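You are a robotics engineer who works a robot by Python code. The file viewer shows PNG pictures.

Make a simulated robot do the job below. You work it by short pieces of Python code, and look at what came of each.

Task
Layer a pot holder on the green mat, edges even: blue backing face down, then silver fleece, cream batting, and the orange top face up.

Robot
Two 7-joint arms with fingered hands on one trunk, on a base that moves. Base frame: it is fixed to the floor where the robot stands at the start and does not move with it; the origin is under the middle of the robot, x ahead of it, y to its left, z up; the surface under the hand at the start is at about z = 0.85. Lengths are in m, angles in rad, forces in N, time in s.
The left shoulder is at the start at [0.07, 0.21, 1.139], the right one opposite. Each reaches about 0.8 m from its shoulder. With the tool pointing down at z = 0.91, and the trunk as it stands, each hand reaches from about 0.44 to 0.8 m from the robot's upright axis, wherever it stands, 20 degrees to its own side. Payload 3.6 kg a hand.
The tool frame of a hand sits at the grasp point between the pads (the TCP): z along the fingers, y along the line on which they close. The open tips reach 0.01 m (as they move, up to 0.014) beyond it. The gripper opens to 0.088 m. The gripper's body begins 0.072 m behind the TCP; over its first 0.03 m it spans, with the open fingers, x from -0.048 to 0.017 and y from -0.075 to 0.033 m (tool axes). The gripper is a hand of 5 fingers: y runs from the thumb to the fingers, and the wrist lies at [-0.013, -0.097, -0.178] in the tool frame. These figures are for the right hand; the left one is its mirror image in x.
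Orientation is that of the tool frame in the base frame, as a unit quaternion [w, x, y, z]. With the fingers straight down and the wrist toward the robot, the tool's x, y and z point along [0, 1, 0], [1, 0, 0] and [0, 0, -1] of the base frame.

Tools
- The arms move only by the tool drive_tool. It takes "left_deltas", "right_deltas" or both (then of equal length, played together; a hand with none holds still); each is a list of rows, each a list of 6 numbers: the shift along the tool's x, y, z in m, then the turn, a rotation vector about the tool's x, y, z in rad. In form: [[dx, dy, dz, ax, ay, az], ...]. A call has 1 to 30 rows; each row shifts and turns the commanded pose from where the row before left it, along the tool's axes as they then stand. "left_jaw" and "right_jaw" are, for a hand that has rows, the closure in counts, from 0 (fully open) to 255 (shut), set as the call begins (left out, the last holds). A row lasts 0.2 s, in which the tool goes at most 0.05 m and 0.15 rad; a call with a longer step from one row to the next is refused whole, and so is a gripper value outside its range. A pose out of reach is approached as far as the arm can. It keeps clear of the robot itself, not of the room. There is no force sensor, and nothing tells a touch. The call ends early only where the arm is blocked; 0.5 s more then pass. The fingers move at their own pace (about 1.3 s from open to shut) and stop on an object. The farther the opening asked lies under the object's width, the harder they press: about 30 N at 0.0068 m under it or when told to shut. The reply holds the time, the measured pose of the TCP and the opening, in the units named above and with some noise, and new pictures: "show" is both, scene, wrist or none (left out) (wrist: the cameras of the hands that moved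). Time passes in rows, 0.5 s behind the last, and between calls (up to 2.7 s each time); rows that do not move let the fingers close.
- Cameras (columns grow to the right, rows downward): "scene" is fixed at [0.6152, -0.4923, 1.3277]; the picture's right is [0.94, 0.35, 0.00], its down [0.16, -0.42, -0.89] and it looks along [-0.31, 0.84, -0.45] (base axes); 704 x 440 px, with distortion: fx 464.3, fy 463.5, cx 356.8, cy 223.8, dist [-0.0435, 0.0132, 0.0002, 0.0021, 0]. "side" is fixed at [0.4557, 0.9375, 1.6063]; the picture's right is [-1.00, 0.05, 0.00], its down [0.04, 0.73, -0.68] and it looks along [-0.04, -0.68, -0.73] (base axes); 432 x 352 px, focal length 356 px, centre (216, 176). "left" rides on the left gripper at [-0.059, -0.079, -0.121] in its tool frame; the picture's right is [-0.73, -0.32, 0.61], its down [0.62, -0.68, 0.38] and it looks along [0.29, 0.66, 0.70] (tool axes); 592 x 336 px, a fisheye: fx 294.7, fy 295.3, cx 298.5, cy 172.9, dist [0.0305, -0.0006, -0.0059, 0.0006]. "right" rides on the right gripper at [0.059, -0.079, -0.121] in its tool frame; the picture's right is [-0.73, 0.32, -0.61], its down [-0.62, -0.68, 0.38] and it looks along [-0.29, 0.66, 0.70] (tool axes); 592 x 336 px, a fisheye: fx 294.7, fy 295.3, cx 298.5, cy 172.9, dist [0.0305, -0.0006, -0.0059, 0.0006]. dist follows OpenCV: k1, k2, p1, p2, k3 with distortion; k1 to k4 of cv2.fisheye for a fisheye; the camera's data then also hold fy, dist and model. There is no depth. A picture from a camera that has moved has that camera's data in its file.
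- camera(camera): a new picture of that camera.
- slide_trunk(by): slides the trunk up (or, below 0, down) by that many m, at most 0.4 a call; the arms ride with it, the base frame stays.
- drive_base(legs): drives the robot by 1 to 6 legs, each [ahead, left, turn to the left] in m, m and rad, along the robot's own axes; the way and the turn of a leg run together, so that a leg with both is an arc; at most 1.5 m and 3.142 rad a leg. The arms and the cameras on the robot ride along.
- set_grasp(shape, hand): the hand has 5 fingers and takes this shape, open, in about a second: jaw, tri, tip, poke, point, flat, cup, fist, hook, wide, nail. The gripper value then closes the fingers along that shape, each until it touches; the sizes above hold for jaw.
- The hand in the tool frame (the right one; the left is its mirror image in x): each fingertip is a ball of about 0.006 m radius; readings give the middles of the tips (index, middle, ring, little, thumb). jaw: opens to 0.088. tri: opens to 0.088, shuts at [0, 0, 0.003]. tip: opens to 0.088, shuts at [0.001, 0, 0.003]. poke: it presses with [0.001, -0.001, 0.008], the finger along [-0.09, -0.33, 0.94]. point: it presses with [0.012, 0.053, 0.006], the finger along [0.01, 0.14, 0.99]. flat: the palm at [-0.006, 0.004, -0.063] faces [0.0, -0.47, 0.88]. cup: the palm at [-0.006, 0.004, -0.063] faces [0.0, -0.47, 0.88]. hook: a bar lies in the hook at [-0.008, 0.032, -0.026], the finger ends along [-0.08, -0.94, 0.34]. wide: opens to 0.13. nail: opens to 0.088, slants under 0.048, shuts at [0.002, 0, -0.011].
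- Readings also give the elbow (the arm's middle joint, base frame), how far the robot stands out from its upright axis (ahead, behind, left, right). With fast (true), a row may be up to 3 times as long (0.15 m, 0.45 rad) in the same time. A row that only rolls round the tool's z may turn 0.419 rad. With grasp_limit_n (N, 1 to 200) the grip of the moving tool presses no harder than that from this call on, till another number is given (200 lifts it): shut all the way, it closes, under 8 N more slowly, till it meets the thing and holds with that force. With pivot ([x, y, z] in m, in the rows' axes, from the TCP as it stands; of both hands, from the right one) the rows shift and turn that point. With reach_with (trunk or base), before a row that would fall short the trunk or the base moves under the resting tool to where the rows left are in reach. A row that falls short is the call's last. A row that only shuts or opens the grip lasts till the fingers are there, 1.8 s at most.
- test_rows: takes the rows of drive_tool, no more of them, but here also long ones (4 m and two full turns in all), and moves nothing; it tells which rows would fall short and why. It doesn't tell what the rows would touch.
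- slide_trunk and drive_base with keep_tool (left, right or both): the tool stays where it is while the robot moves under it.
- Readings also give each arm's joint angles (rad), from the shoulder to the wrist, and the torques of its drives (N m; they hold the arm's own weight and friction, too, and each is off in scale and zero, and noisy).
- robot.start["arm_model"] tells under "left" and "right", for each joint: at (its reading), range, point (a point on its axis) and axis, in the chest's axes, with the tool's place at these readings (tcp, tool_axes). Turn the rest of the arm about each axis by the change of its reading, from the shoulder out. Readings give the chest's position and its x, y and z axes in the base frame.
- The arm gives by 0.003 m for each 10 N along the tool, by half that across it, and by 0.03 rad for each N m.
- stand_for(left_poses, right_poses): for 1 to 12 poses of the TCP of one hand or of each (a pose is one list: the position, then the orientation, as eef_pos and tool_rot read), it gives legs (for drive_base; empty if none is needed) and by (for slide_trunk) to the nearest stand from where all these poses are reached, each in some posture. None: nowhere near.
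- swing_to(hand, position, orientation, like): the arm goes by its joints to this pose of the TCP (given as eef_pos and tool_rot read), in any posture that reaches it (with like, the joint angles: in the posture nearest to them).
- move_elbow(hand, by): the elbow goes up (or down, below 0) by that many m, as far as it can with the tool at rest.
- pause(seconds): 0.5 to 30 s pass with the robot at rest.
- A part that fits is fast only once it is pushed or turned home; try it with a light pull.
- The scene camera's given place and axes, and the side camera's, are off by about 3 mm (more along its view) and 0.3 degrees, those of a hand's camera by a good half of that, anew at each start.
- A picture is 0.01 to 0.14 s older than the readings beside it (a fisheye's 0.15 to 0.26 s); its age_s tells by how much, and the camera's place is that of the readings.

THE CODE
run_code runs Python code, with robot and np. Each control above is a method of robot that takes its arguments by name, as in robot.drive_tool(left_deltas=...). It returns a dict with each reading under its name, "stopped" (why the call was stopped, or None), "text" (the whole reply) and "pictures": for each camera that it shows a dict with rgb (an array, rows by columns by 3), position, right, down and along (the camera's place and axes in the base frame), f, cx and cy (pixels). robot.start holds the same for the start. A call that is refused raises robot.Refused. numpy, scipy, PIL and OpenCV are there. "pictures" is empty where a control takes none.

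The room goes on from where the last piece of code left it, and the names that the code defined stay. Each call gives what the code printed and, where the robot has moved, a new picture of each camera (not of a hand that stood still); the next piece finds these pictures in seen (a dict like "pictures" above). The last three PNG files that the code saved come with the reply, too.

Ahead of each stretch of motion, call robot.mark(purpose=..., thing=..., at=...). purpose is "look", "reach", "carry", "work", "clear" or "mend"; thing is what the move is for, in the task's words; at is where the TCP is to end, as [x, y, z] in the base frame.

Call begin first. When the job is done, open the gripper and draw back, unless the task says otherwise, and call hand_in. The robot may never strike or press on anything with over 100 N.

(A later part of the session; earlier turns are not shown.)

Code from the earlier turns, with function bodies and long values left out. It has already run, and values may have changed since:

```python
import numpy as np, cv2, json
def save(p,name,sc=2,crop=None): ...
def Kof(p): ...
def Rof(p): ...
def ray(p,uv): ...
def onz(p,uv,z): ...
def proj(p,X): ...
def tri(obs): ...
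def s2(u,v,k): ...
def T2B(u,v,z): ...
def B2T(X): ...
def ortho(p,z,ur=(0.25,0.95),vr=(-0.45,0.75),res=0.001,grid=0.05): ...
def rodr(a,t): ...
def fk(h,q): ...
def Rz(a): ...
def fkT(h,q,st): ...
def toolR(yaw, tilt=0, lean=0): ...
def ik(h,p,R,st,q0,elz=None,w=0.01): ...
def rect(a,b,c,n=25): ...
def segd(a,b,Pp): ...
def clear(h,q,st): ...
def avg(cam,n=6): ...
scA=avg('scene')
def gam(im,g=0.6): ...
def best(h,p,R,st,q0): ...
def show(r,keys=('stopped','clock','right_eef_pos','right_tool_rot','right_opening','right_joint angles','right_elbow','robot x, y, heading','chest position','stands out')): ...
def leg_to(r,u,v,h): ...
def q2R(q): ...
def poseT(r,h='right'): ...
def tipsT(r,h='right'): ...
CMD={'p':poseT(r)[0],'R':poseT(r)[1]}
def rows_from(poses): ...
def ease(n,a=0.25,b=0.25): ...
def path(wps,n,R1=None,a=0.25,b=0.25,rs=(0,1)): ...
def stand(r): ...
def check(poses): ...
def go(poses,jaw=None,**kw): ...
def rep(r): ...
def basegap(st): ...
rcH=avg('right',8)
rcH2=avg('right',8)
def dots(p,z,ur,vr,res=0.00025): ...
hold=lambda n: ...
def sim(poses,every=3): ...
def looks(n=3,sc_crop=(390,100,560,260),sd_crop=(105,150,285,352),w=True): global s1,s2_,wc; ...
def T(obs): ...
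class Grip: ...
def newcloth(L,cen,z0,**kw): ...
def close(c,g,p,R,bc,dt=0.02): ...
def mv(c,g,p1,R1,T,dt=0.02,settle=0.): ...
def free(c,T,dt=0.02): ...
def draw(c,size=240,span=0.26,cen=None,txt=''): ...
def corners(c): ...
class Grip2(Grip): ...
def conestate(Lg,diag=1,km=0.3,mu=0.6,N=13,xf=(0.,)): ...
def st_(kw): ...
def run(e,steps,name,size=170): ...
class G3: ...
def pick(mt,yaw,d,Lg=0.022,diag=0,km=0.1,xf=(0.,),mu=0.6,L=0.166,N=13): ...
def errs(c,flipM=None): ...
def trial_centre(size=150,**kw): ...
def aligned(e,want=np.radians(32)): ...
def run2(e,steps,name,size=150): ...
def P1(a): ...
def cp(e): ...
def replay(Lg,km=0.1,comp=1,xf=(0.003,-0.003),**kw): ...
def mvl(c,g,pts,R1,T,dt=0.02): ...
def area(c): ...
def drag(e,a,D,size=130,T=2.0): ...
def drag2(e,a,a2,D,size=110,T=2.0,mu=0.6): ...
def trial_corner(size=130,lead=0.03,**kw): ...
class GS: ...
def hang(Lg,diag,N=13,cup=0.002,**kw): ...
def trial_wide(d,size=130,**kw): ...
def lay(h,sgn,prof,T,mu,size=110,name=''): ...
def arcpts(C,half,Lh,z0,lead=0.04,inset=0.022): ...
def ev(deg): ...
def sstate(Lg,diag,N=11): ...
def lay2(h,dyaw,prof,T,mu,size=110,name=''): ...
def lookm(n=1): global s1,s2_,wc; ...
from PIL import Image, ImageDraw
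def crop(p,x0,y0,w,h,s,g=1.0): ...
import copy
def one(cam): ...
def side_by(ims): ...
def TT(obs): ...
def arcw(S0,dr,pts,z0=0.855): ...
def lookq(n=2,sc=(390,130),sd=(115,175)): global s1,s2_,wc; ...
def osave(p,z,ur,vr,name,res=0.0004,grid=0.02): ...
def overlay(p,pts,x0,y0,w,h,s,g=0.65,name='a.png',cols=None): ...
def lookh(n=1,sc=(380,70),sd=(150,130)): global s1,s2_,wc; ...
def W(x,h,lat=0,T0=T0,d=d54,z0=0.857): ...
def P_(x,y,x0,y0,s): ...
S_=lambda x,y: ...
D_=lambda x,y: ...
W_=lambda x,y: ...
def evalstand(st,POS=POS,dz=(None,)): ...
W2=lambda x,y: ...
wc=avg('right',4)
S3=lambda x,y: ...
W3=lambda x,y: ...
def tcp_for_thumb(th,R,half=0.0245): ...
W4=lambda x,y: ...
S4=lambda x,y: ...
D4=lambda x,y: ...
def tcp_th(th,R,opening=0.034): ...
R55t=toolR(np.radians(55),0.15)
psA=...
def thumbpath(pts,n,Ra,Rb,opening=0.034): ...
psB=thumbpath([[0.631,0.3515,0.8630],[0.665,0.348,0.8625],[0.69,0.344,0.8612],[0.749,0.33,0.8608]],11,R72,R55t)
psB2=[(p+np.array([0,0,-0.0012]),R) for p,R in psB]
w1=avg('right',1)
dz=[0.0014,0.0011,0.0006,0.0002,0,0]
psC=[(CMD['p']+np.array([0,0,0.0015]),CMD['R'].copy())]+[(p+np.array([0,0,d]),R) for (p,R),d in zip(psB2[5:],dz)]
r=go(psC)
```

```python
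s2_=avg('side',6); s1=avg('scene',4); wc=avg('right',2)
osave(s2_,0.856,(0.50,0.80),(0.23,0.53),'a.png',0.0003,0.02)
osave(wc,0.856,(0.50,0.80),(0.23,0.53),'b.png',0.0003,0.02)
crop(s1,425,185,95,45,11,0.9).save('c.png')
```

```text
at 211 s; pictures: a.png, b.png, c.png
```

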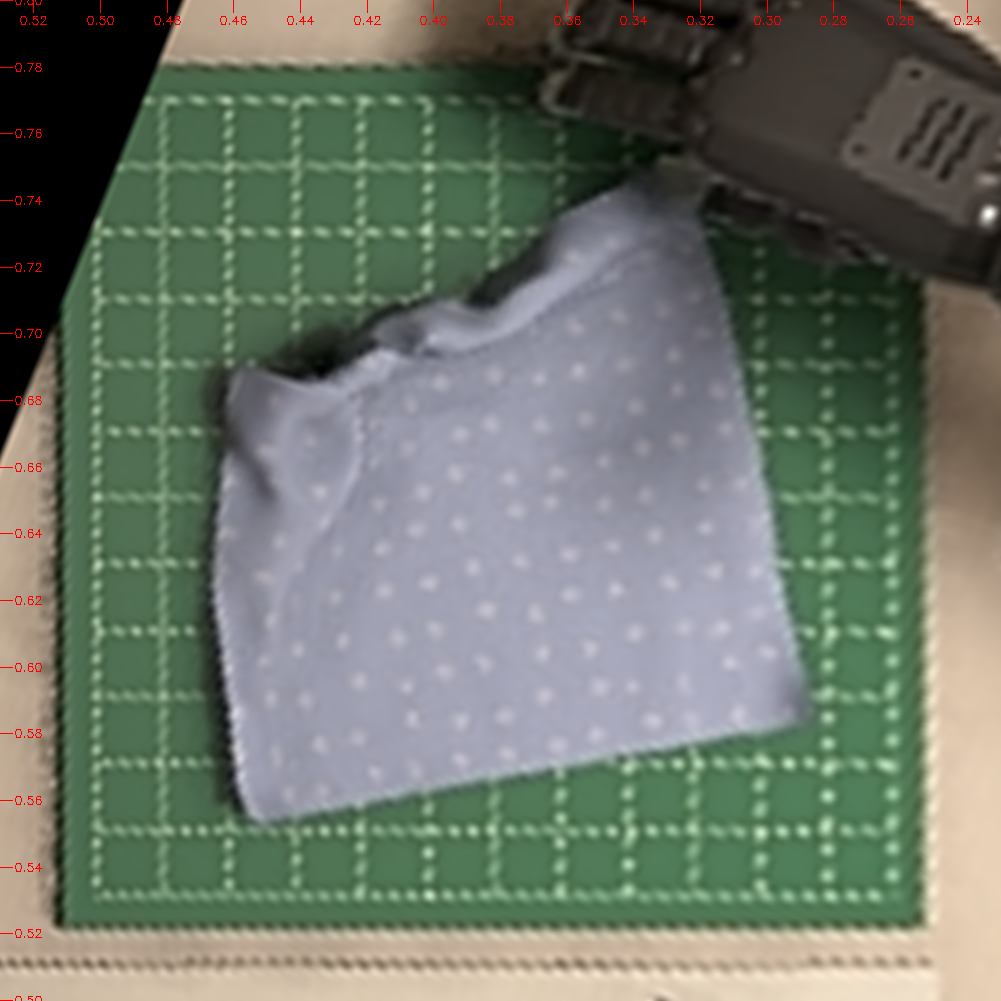

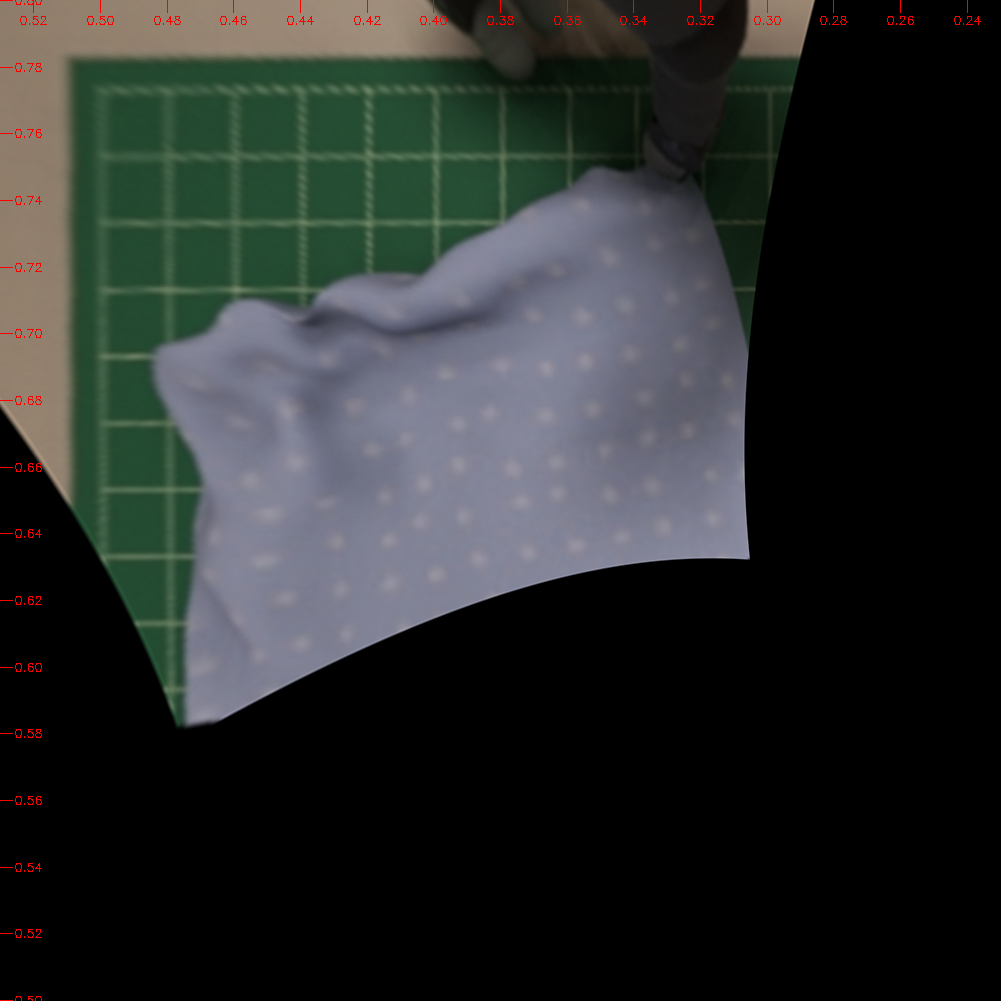

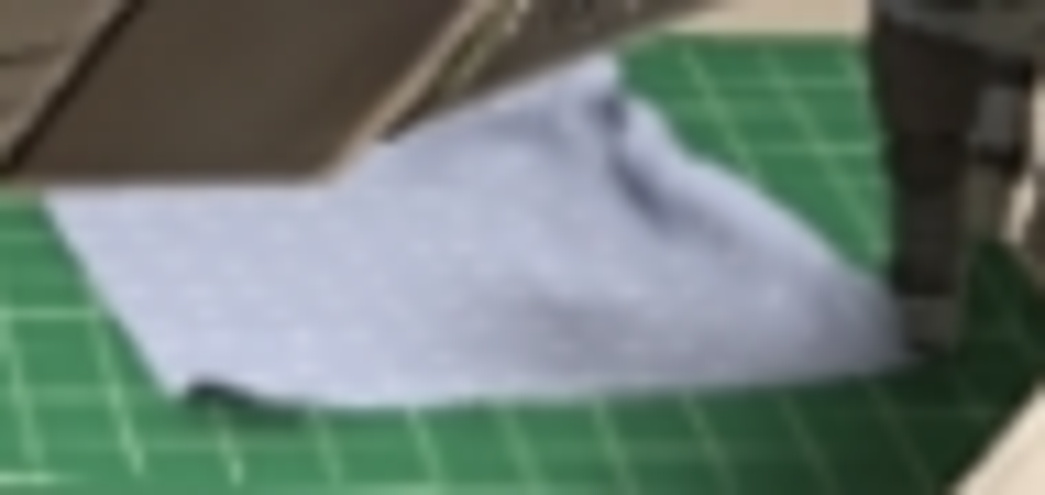

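```python
R48=toolR(np.radians(46),0.15)
off=np.array([-0.001,0.0,0.0013])
psD=[(p+np.array([0,0,-0.0003]),R) for p,R in thumbpath([[0.749,0.33,0.8608],[0.7475,0.3095,0.8608]],5,R55t,R48)]
sim(psD,2); check(psD)
r=go(psD); print(np.array(tipsT(r)))
s2_=avg('side',6); wc=avg('right',2)
osave(s2_,0.856,(0.50,0.80),(0.23,0.53),'a.png',0.0003,0.02)
crop(s2_,150,280,70,55,14,0.7).save('b.png')
crop(wc,60,0,200,160,5,0.6).save('c.png')
```

```text
[0.76 0.34 0.87] e0.000 m0.68 g0.04 s0.12
[0.76 0.33 0.87] e0.000 m0.69 g0.03 s0.13
[0.76 0.33 0.87] e0.000 m0.69 g0.03 s0.13
max step 0.0057 0.039
every row is in reach
right fingertips at the last pose, as now bent (base frame): [[0.624, 0.577, 0.867], [0.637, 0.571, 0.867], [0.649, 0.564, 0.87], [0.661, 0.558, 0.88], [0.611, 0.532, 0.861]]
t 212.3 stopped None pT [0.7633 0.328  0.8701] err [-0.0015  0.0016  0.0043] rot err [ 0.004  0.006 -0.002] open 0.0341
   q [ 0.728  0.895 -0.684  1.189  1.016 -0.738  0.07 ] tq [9.73, 7.09, 3.9, 0.86, -0.09, -0.22, 0.05] elbow [0.475 0.026 1.057] chest z 1.1968 {'gift': 0.035, 'st2': 0.131}
    ["right joints allow a turn about the tool's z of: [1.222, -0.873]"]
[[0.7768 0.3491 0.8709]
 [0.7847 0.3381 0.8699]
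 [0.7958 0.3286 0.8728]
 [0.8053 0.3193 0.8834]
 [0.7482 0.3117 0.8652]]
at 212 s; pictures: scene, right, side, a.png, b.png, c.png
```

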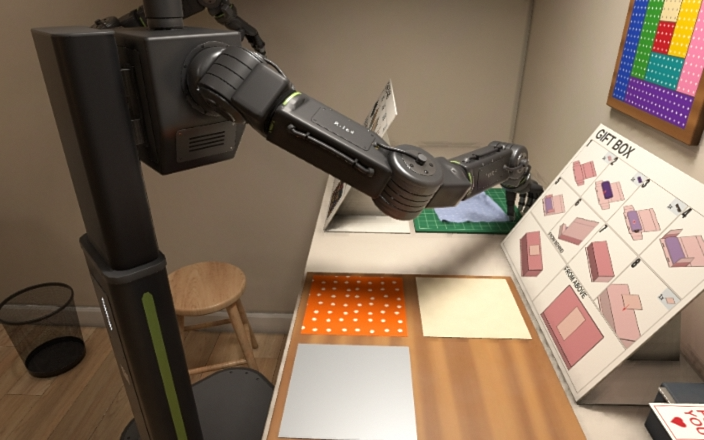

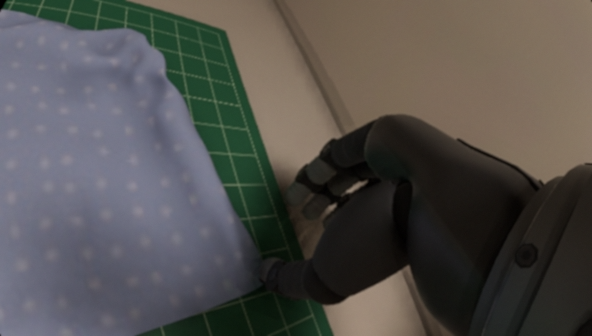

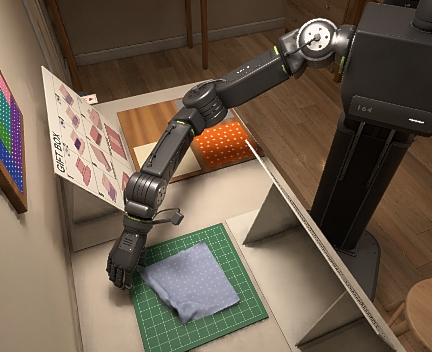

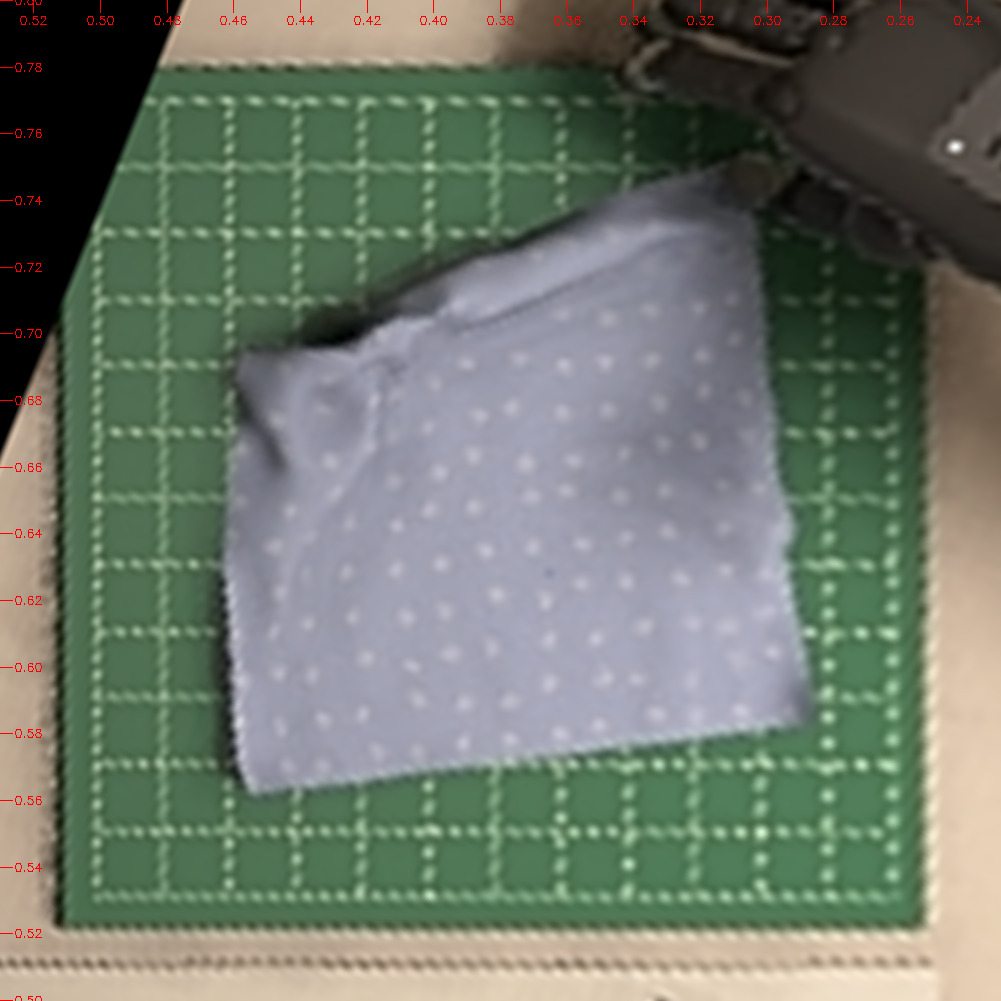

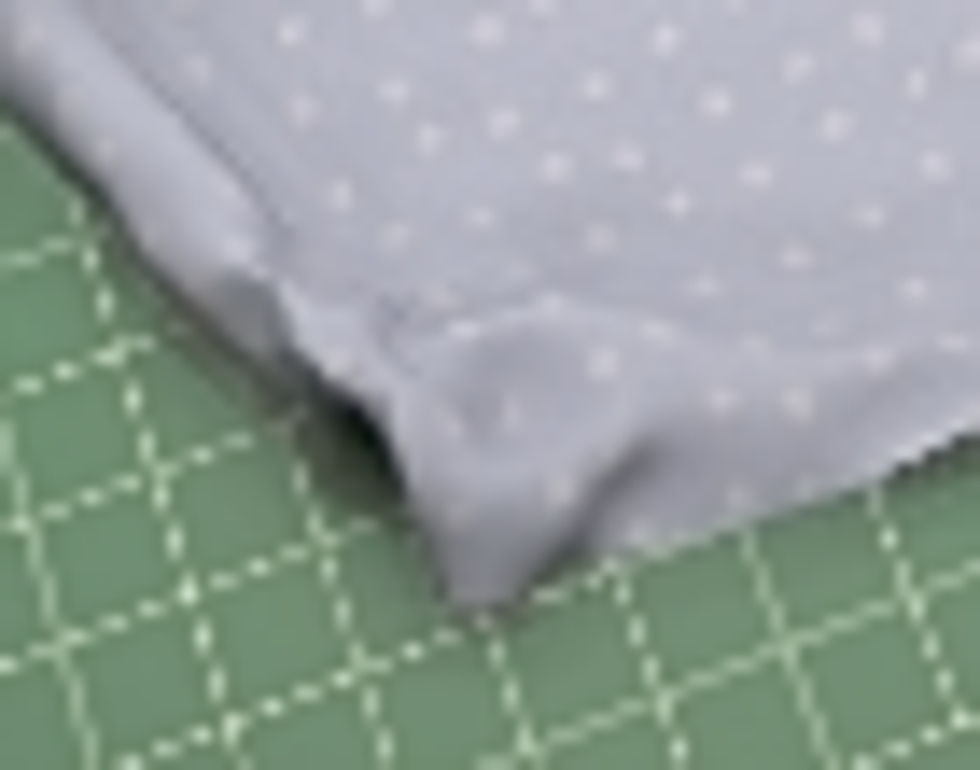

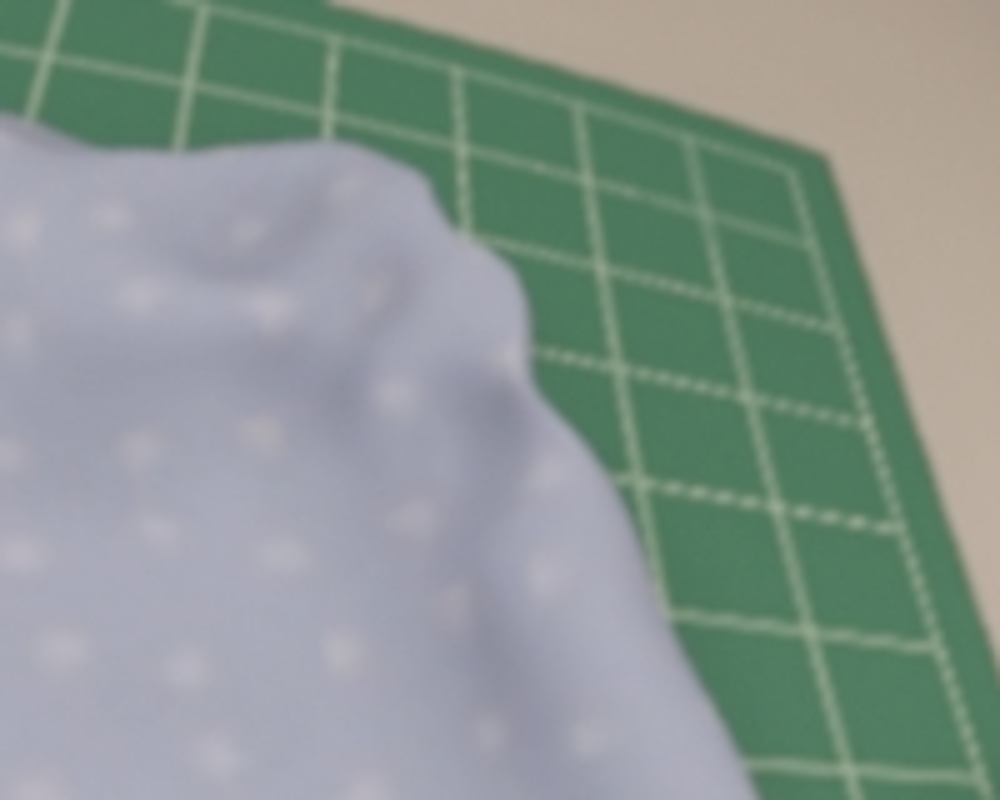

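```python
R55=toolR(np.radians(55),0.03)
Lp=np.array([0.6685,0.427,0.8625]); e35=np.r_[ev(35)[:2],0]
psA=path([CMD['p']+np.array([-0.004,0.004,0.022]),[0.725,0.39,0.905],Lp+e35*0.034+[0,0,0.028],Lp+e35*0.030+[0,0,0.012]],11,R55)
sv=copy.deepcopy(CMD); CMD['p'],CMD['R']=psA[-1][0].copy(),psA[-1][1].copy()
psB=path([Lp+e35*0.012+[0,0,0.007],Lp],5,R55)
CMD['p'],CMD['R']=psB[-1][0].copy(),psB[-1][1].copy()
R39=toolR(np.radians(40),0.03)
psC=path([[0.6905,0.4355,0.8615]],6,R39); CMD.update(sv)
sim(psA+psB+psC,2); check(psA+psB+psC)
```

```text
[0.76 0.33 0.88] e0.000 m0.64 g0.04 s0.13
[0.74 0.36 0.9 ] e0.000 m0.55 g0.07 s0.11
[0.72 0.39 0.9 ] e0.000 m0.48 g0.11 s0.08
[0.71 0.43 0.9 ] e0.000 m0.45 g0.14 s0.06
[0.69 0.45 0.88] e0.000 m0.47 g0.14 s0.05
[0.69 0.44 0.87] e0.000 m0.47 g0.14 s0.05
[0.68 0.43 0.87] e0.000 m0.47 g0.14 s0.06
[0.67 0.43 0.86] e0.000 m0.47 g0.14 s0.06
[0.67 0.43 0.86] e0.000 m0.46 g0.14 s0.06
[0.68 0.43 0.86] e0.000 m0.43 g0.15 s0.05
[0.69 0.44 0.86] e0.000 m0.41 g0.15 s0.05
max step 0.0217 0.058
every row is in reach
right fingertips at the last pose, as now bent (base frame): [[0.521, 0.655, 0.86], [0.533, 0.648, 0.86], [0.545, 0.64, 0.863], [0.556, 0.634, 0.873], [0.502, 0.612, 0.86]]
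at 212 s; pictures: scene, side
```

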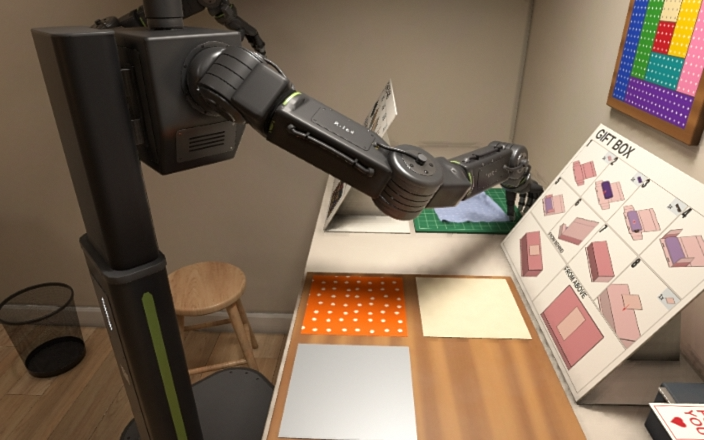

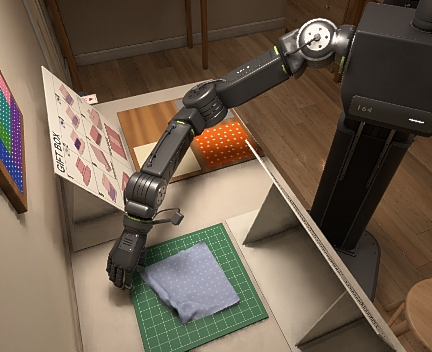

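```python
robot.mark(purpose="mend",thing="blue backing",at=T2B(*Lp).round(3).tolist())
r=go(psA[:2]); r=go(psA[2:],jaw=136); print(np.array(tipsT(r)))
s2_=avg('side',2); wc=avg('right',1)
crop(s2_,135,255,100,85,10,0.7).save('b.png')
crop(wc,150,110,230,226,4,0.6).save('c.png')
```

```text
t 213.5 stopped None pT [0.7606 0.3273 0.8821] err [-0.0021 -0.0009  0.0007] rot err [ 0.002  0.002 -0.001] open 0.0353
   q [ 0.737  0.915 -0.681  1.225  1.023 -0.777  0.072] tq [14.82, 6.92, 6.26, 1.45, 0.07, 0.36, 0.07] elbow [0.481 0.023 1.063] chest z 1.1968 {'gift': 0.038, 'st2': 0.128}
    ["right joints allow a turn about the tool's z of: [1.222, -0.873]"]
t 215.8 stopped None pT [0.6906 0.4448 0.8748] err [-0.0025  0.0006  0.0003] rot err [ 0.003 -0.002 -0.002] open 0.0402
   q [ 0.902  0.661 -0.815  1.164  0.904 -0.948  0.127] tq [16.42, 3.82, 5.64, 2.11, -0.06, 0.39, 0.11] elbow [0.477 0.106 1.053] chest z 1.1971 {'gift': 0.141, 'st2': 0.051}
    ["right joints allow a turn about the tool's z of: [1.047, -0.873]"]
[[0.7014 0.4685 0.8723]
 [0.7127 0.4622 0.8727]
 [0.7248 0.4532 0.876 ]
 [0.7359 0.4466 0.8853]
 [0.6753 0.4223 0.8729]]
at 216 s; pictures: scene, right, side, b.png, c.png
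```

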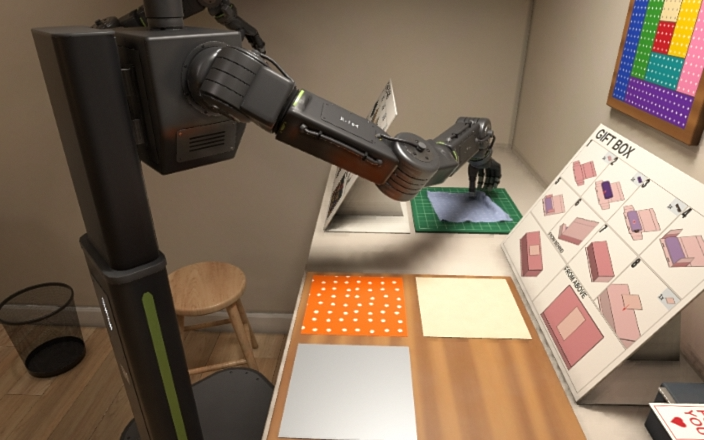

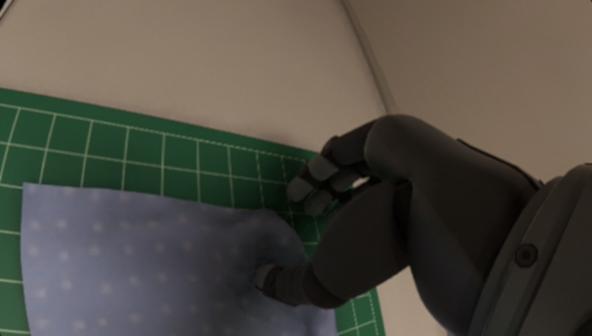

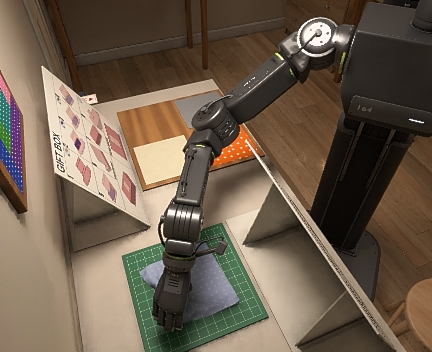

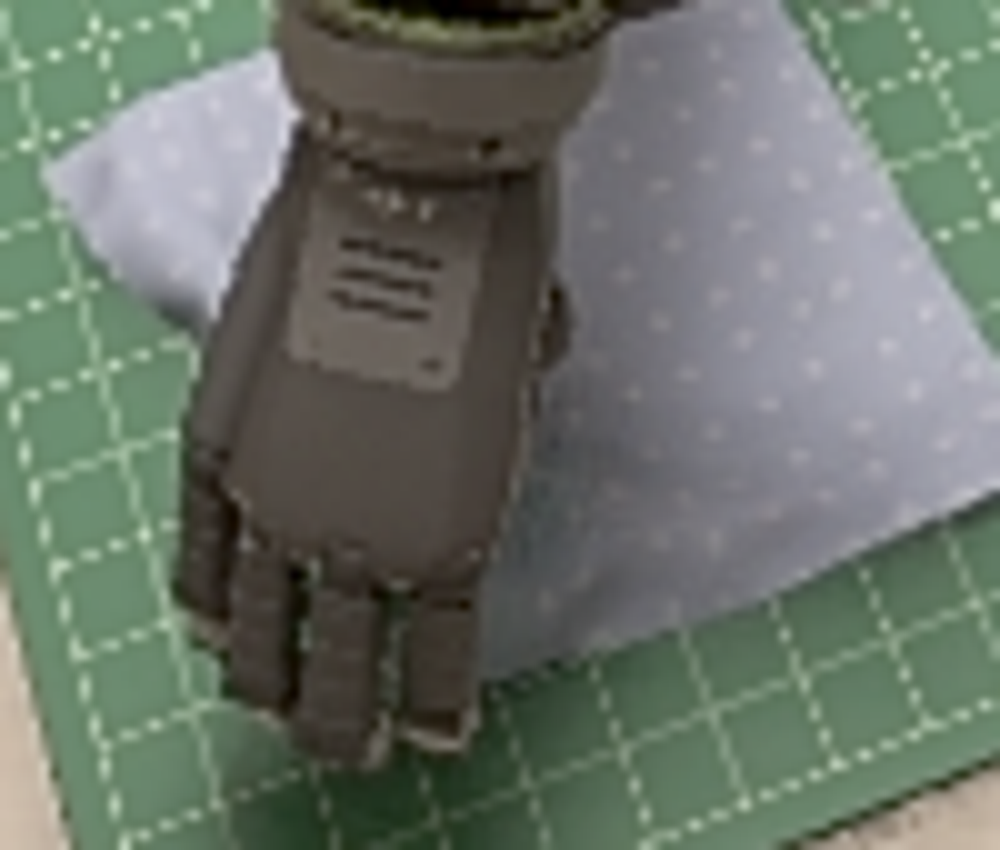

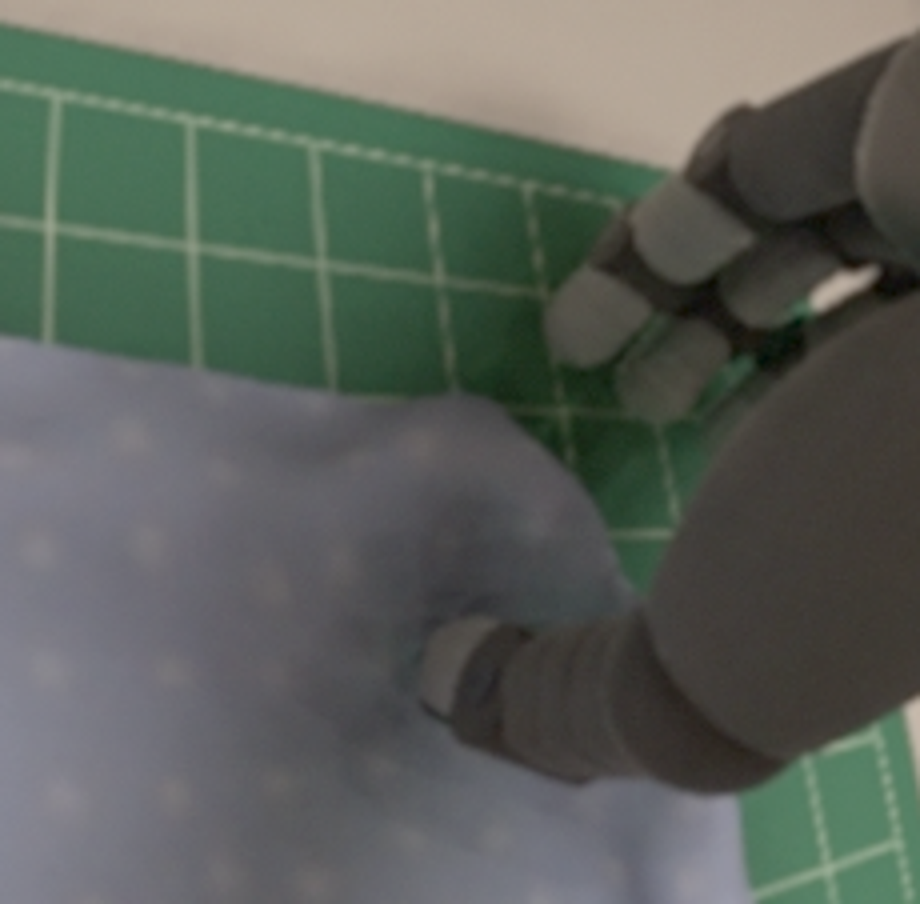

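```python
Lp=np.array([0.6695,0.4265,0.8637])
r=go(path([Lp+e35*0.012+[0,0,0.0065],Lp],5,R55)); print(np.array(tipsT(r)))
s2_=avg('side',2); wc=avg('right',1)
crop(s2_,135,255,100,85,10,0.7).save('b.png')
crop(wc,150,110,230,226,4,0.6).save('c.png')
```

```text
t 217.3 stopped None pT [0.6679 0.4262 0.8655] err [-0.0016 -0.0003  0.0018] rot err [ 0.003 -0.002 -0.002] open 0.0404
   q [ 0.813  0.737 -0.806  1.33   0.866 -0.953  0.223] tq [12.72, 3.58, 3.66, 1.2, 0.2, -0.08, 0.07] elbow [0.476 0.081 1.043] chest z 1.1971 {'gift': 0.143, 'st2': 0.062}
    ["right joints allow a turn about the tool's z of: [0.873, -1.047]"]
[[0.6796 0.4515 0.863 ]
 [0.6901 0.4436 0.8634]
 [0.7022 0.4345 0.8667]
 [0.7133 0.428  0.876 ]
 [0.6543 0.4046 0.8626]]
at 218 s; pictures: scene, right, side, b.png, c.png
```

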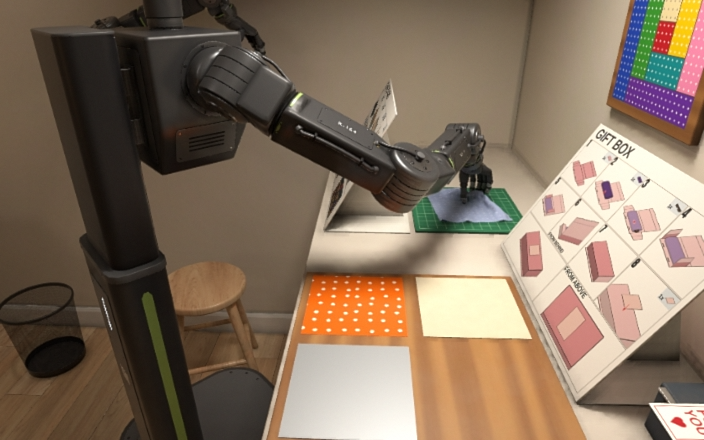

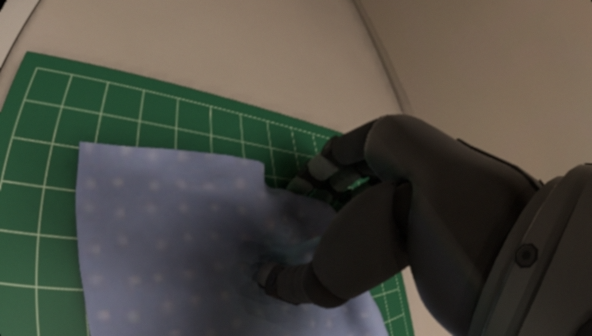

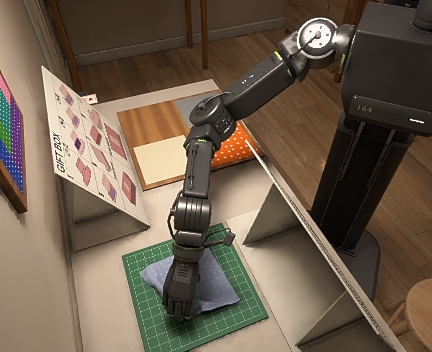

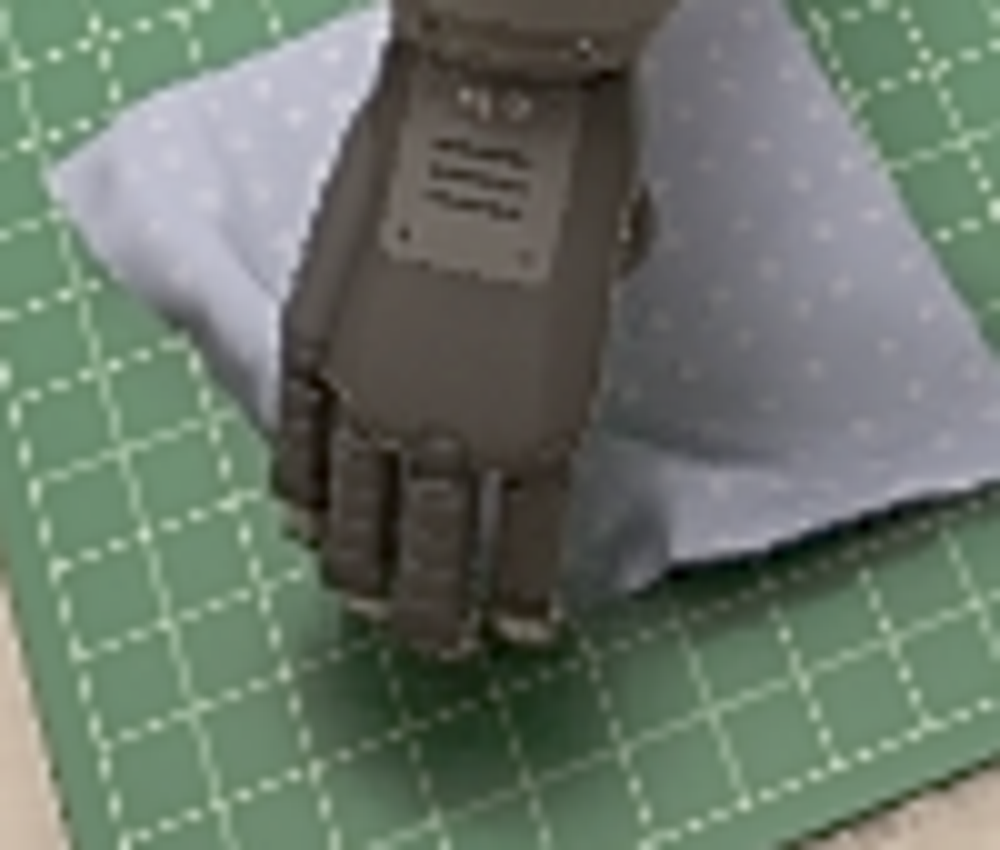

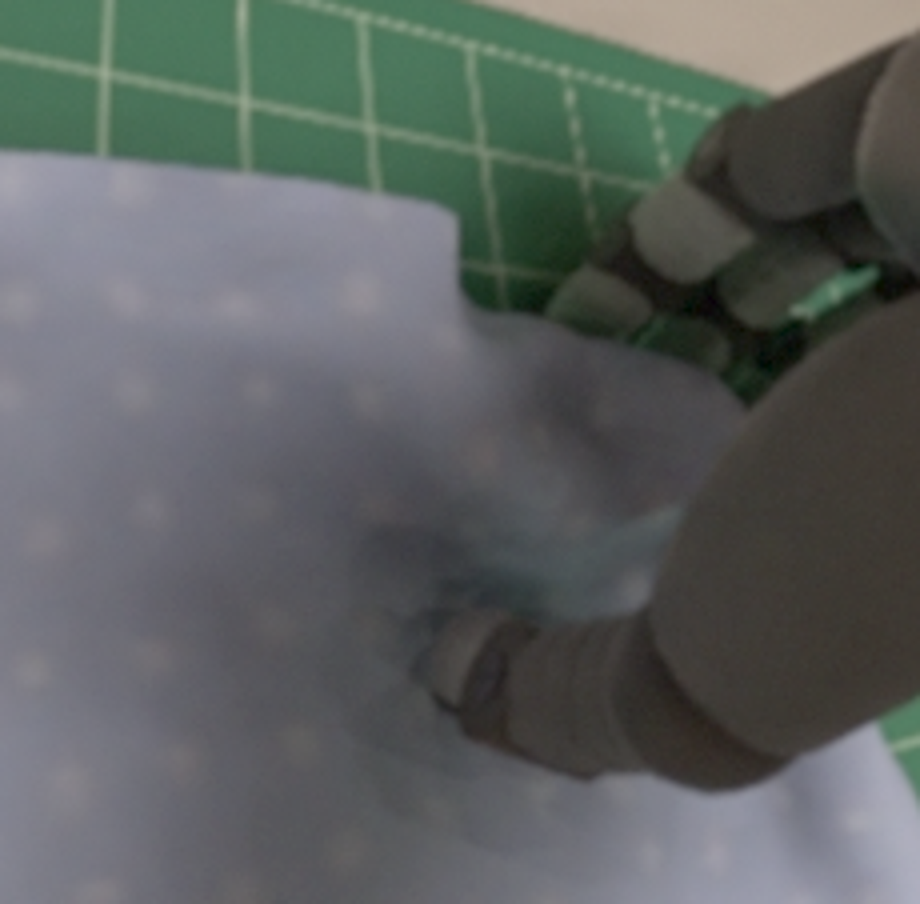

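```python
ps=path([[0.6915,0.4355,0.8622]],4,R39,a=0.05,b=0.3)
r=go(ps+[ps[-1]],jaw=0); print(np.array(tipsT(r)))
s2_=avg('side',2); wc=avg('right',1)
crop(s2_,125,235,130,110,8,0.7).save('b.png')
crop(wc,20,60,360,276,3,0.6).save('c.png')
```

```text
t 219.3 stopped None pT [0.6877 0.4339 0.864 ] err [-0.0038 -0.0016  0.0018] rot err [0.005 0.001 0.   ] open 0.0826
   q [ 0.84   0.654 -0.794  1.255  0.644 -1.025  0.517] tq [14.63, 3.31, 5.01, 1.82, -0.32, 0.27, 0.1] elbow [0.474 0.105 1.043] chest z 1.1971 {'gift': 0.152, 'st2': 0.048}
    ["right joints allow a turn about the tool's z of: [0.698, -1.047]"]
[[0.7225 0.4696 0.8636]
 [0.7324 0.4598 0.8626]
 [0.7423 0.4479 0.8635]
 [0.748  0.4367 0.8814]
 [0.6482 0.4005 0.8624]]
at 219 s; pictures: scene, right, side, b.png, c.png
```

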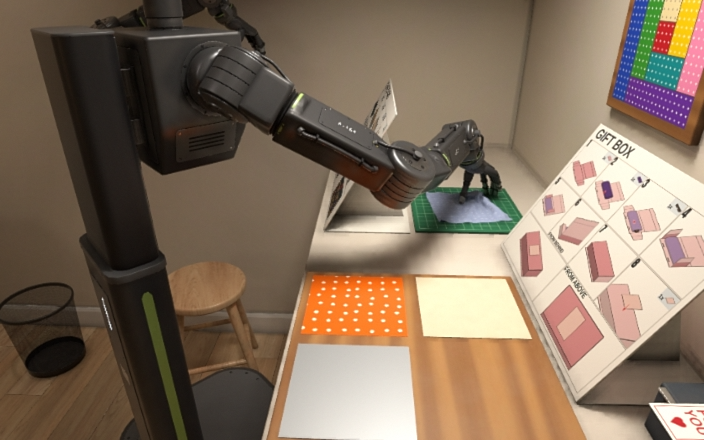

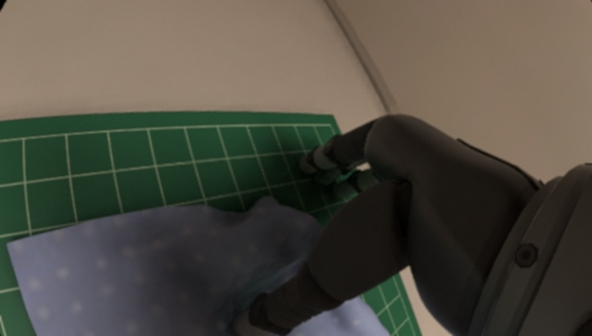

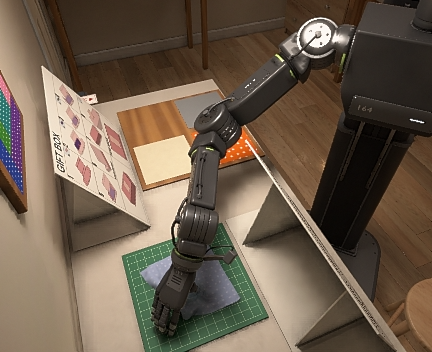

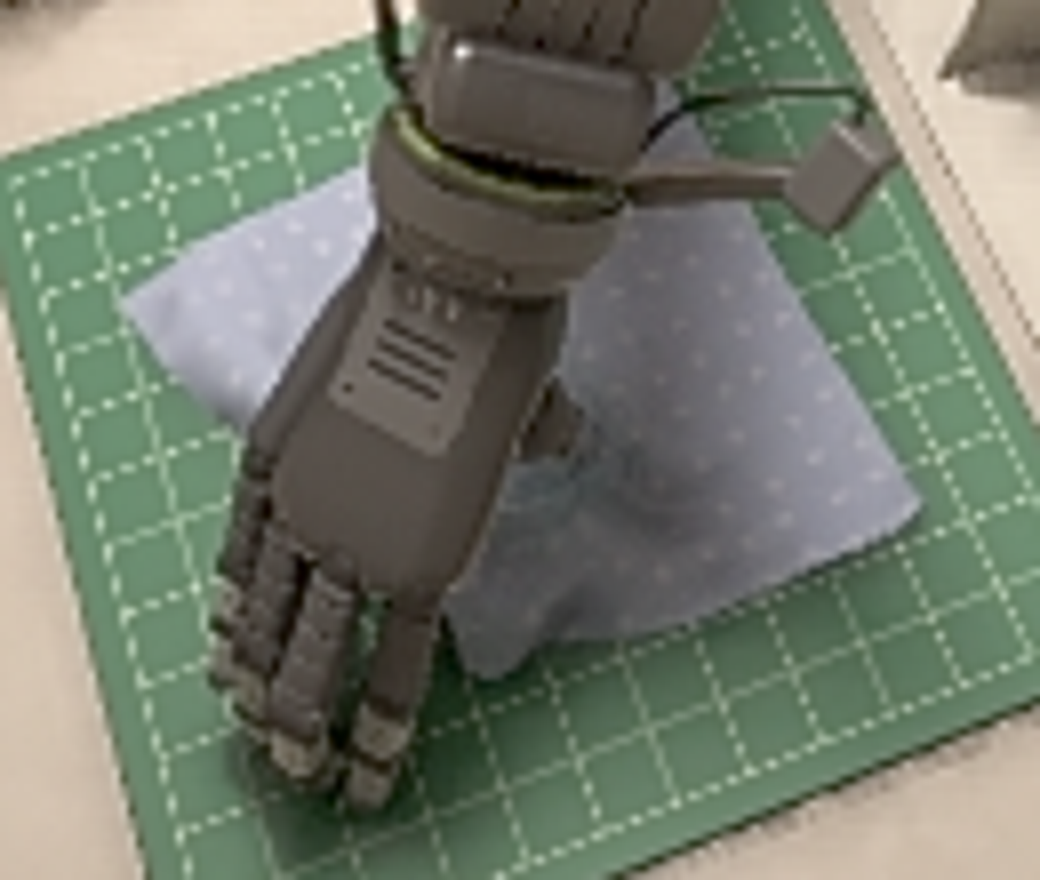

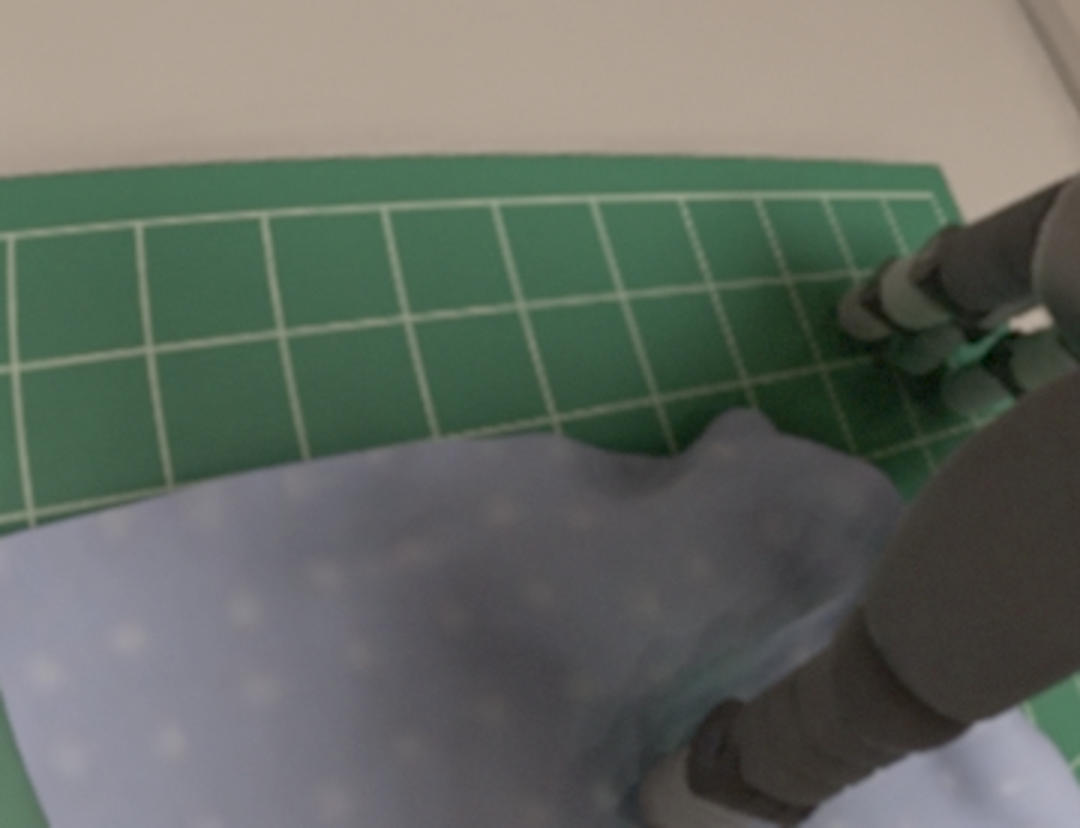

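```python
ims=[]
for p in (rcH,rcH2,scA):
    o=ortho(p,0.859,(0.48,0.70),(-0.32,-0.10),0.0004,0.02); ims.append(Image.fromarray(o) if isinstance(o,np.ndarray) else o)
side_by(ims).save('a.png')
wc=avg('right',6)
o=ortho(wc,0.858,(0.55,0.77),(0.29,0.51),0.00025,0.02); o=np.array(o).astype(float)
g=np.clip((o-25)*3.2,0,255).astype(np.uint8); Image.fromarray(g).save('b.png')
```

```text
at 219 s; pictures: a.png, b.png
```

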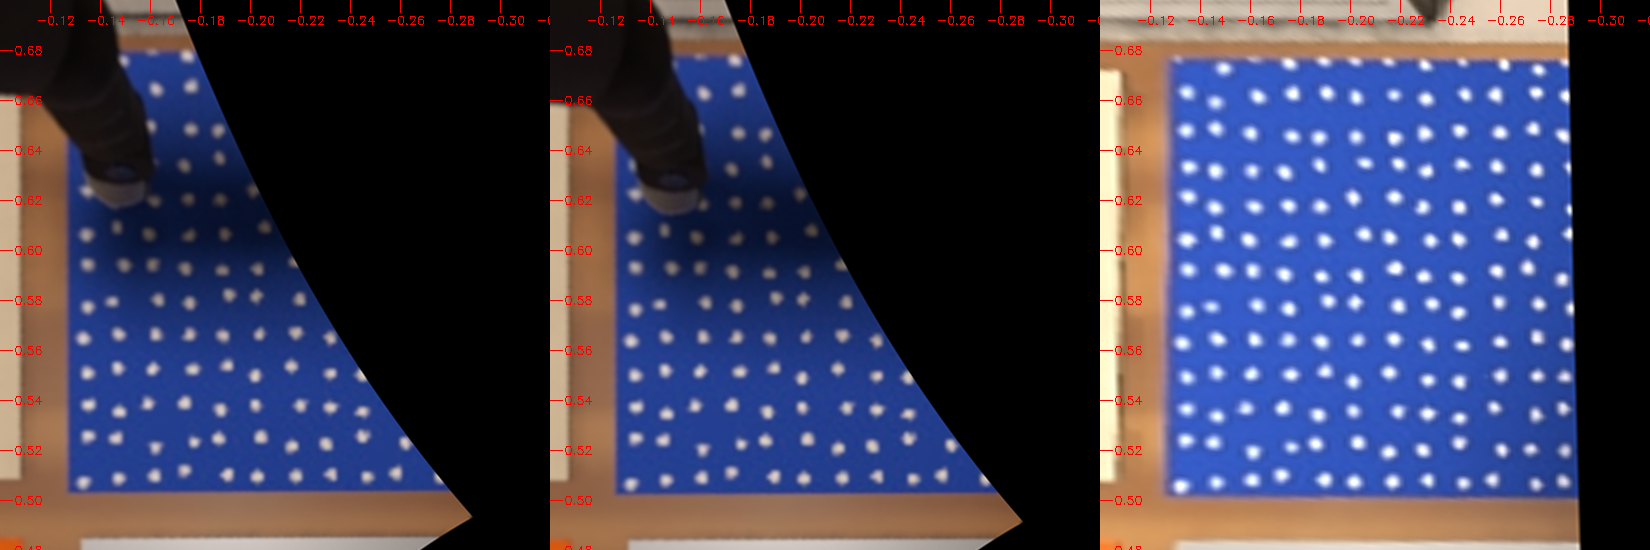

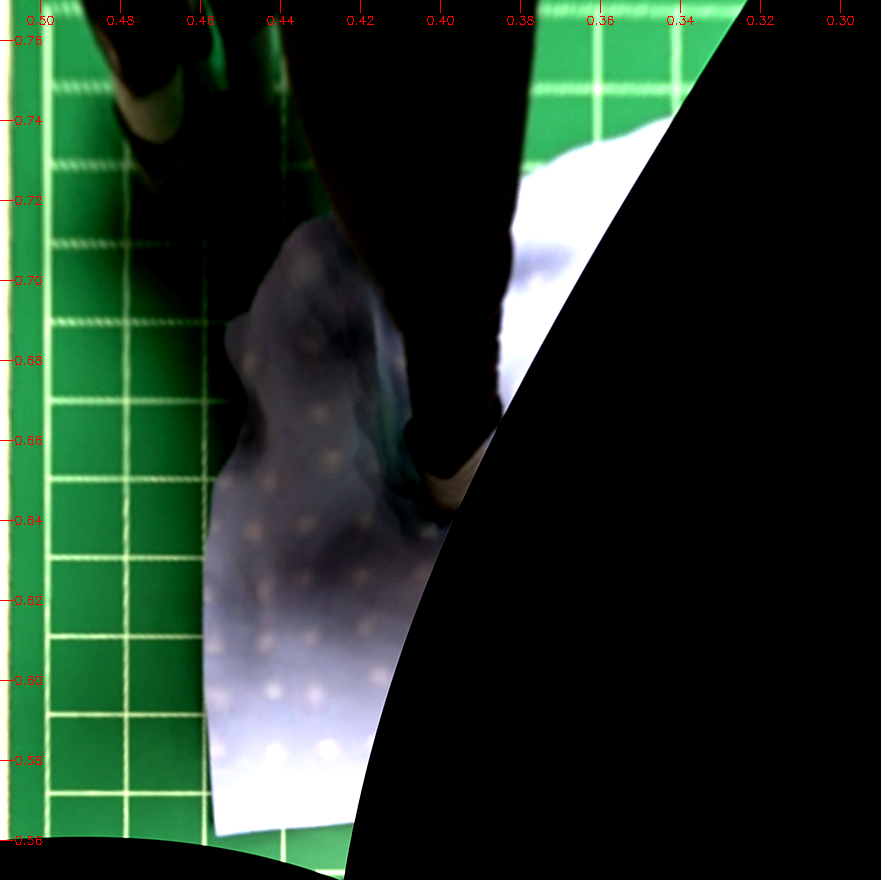

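```python
R36=toolR(np.radians(36),0.0)
p_=CMD['p'].copy()
r=go(path([p_+[0,0,0.024]],3,R36))
r=go(path([[0.692,0.441,0.888]],4,R36),jaw=136)
s2_=avg('side',4); wc=avg('right',3); s1=avg('scene',3)
crop(s2_,135,260,100,85,10,0.7).save('b.png')
crop(wc,150,110,230,226,4,0.5).save('c.png')
crop(s1,440,170,80,50,12,0.8).save('a.png')
```

```text
t 220.4 stopped None pT [0.6886 0.4348 0.887 ] err [-0.0029 -0.0007  0.0008] rot err [ 0.003 -0.005 -0.005] open 0.0834
   q [ 0.881  0.648 -0.785  1.281  0.625 -1.134  0.579] tq [17.16, 2.86, 5.77, 1.74, -0.15, 0.24, 0.08] elbow [0.478 0.11  1.052] chest z 1.1971 {'gift': 0.164, 'st2': 0.04}
    ["right joints allow a turn about the tool's z of: [0.524, -1.222]"]
t 222.8 stopped None pT [0.6884 0.4396 0.8888] err [-0.0036 -0.0014  0.0008] rot err [ 0.003 -0.005 -0.005] open 0.0399
   q [ 0.894  0.632 -0.787  1.26   0.621 -1.134  0.574] tq [17.53, 2.75, 5.44, 2.11, -0.26, 0.24, 0.11] elbow [0.478 0.116 1.049] chest z 1.1971 {'gift': 0.166, 'st2': 0.036}
    ["right joints allow a turn about the tool's z of: [0.524, -1.222]"]
at 223 s; pictures: scene, right, side, b.png, c.png, a.png
```

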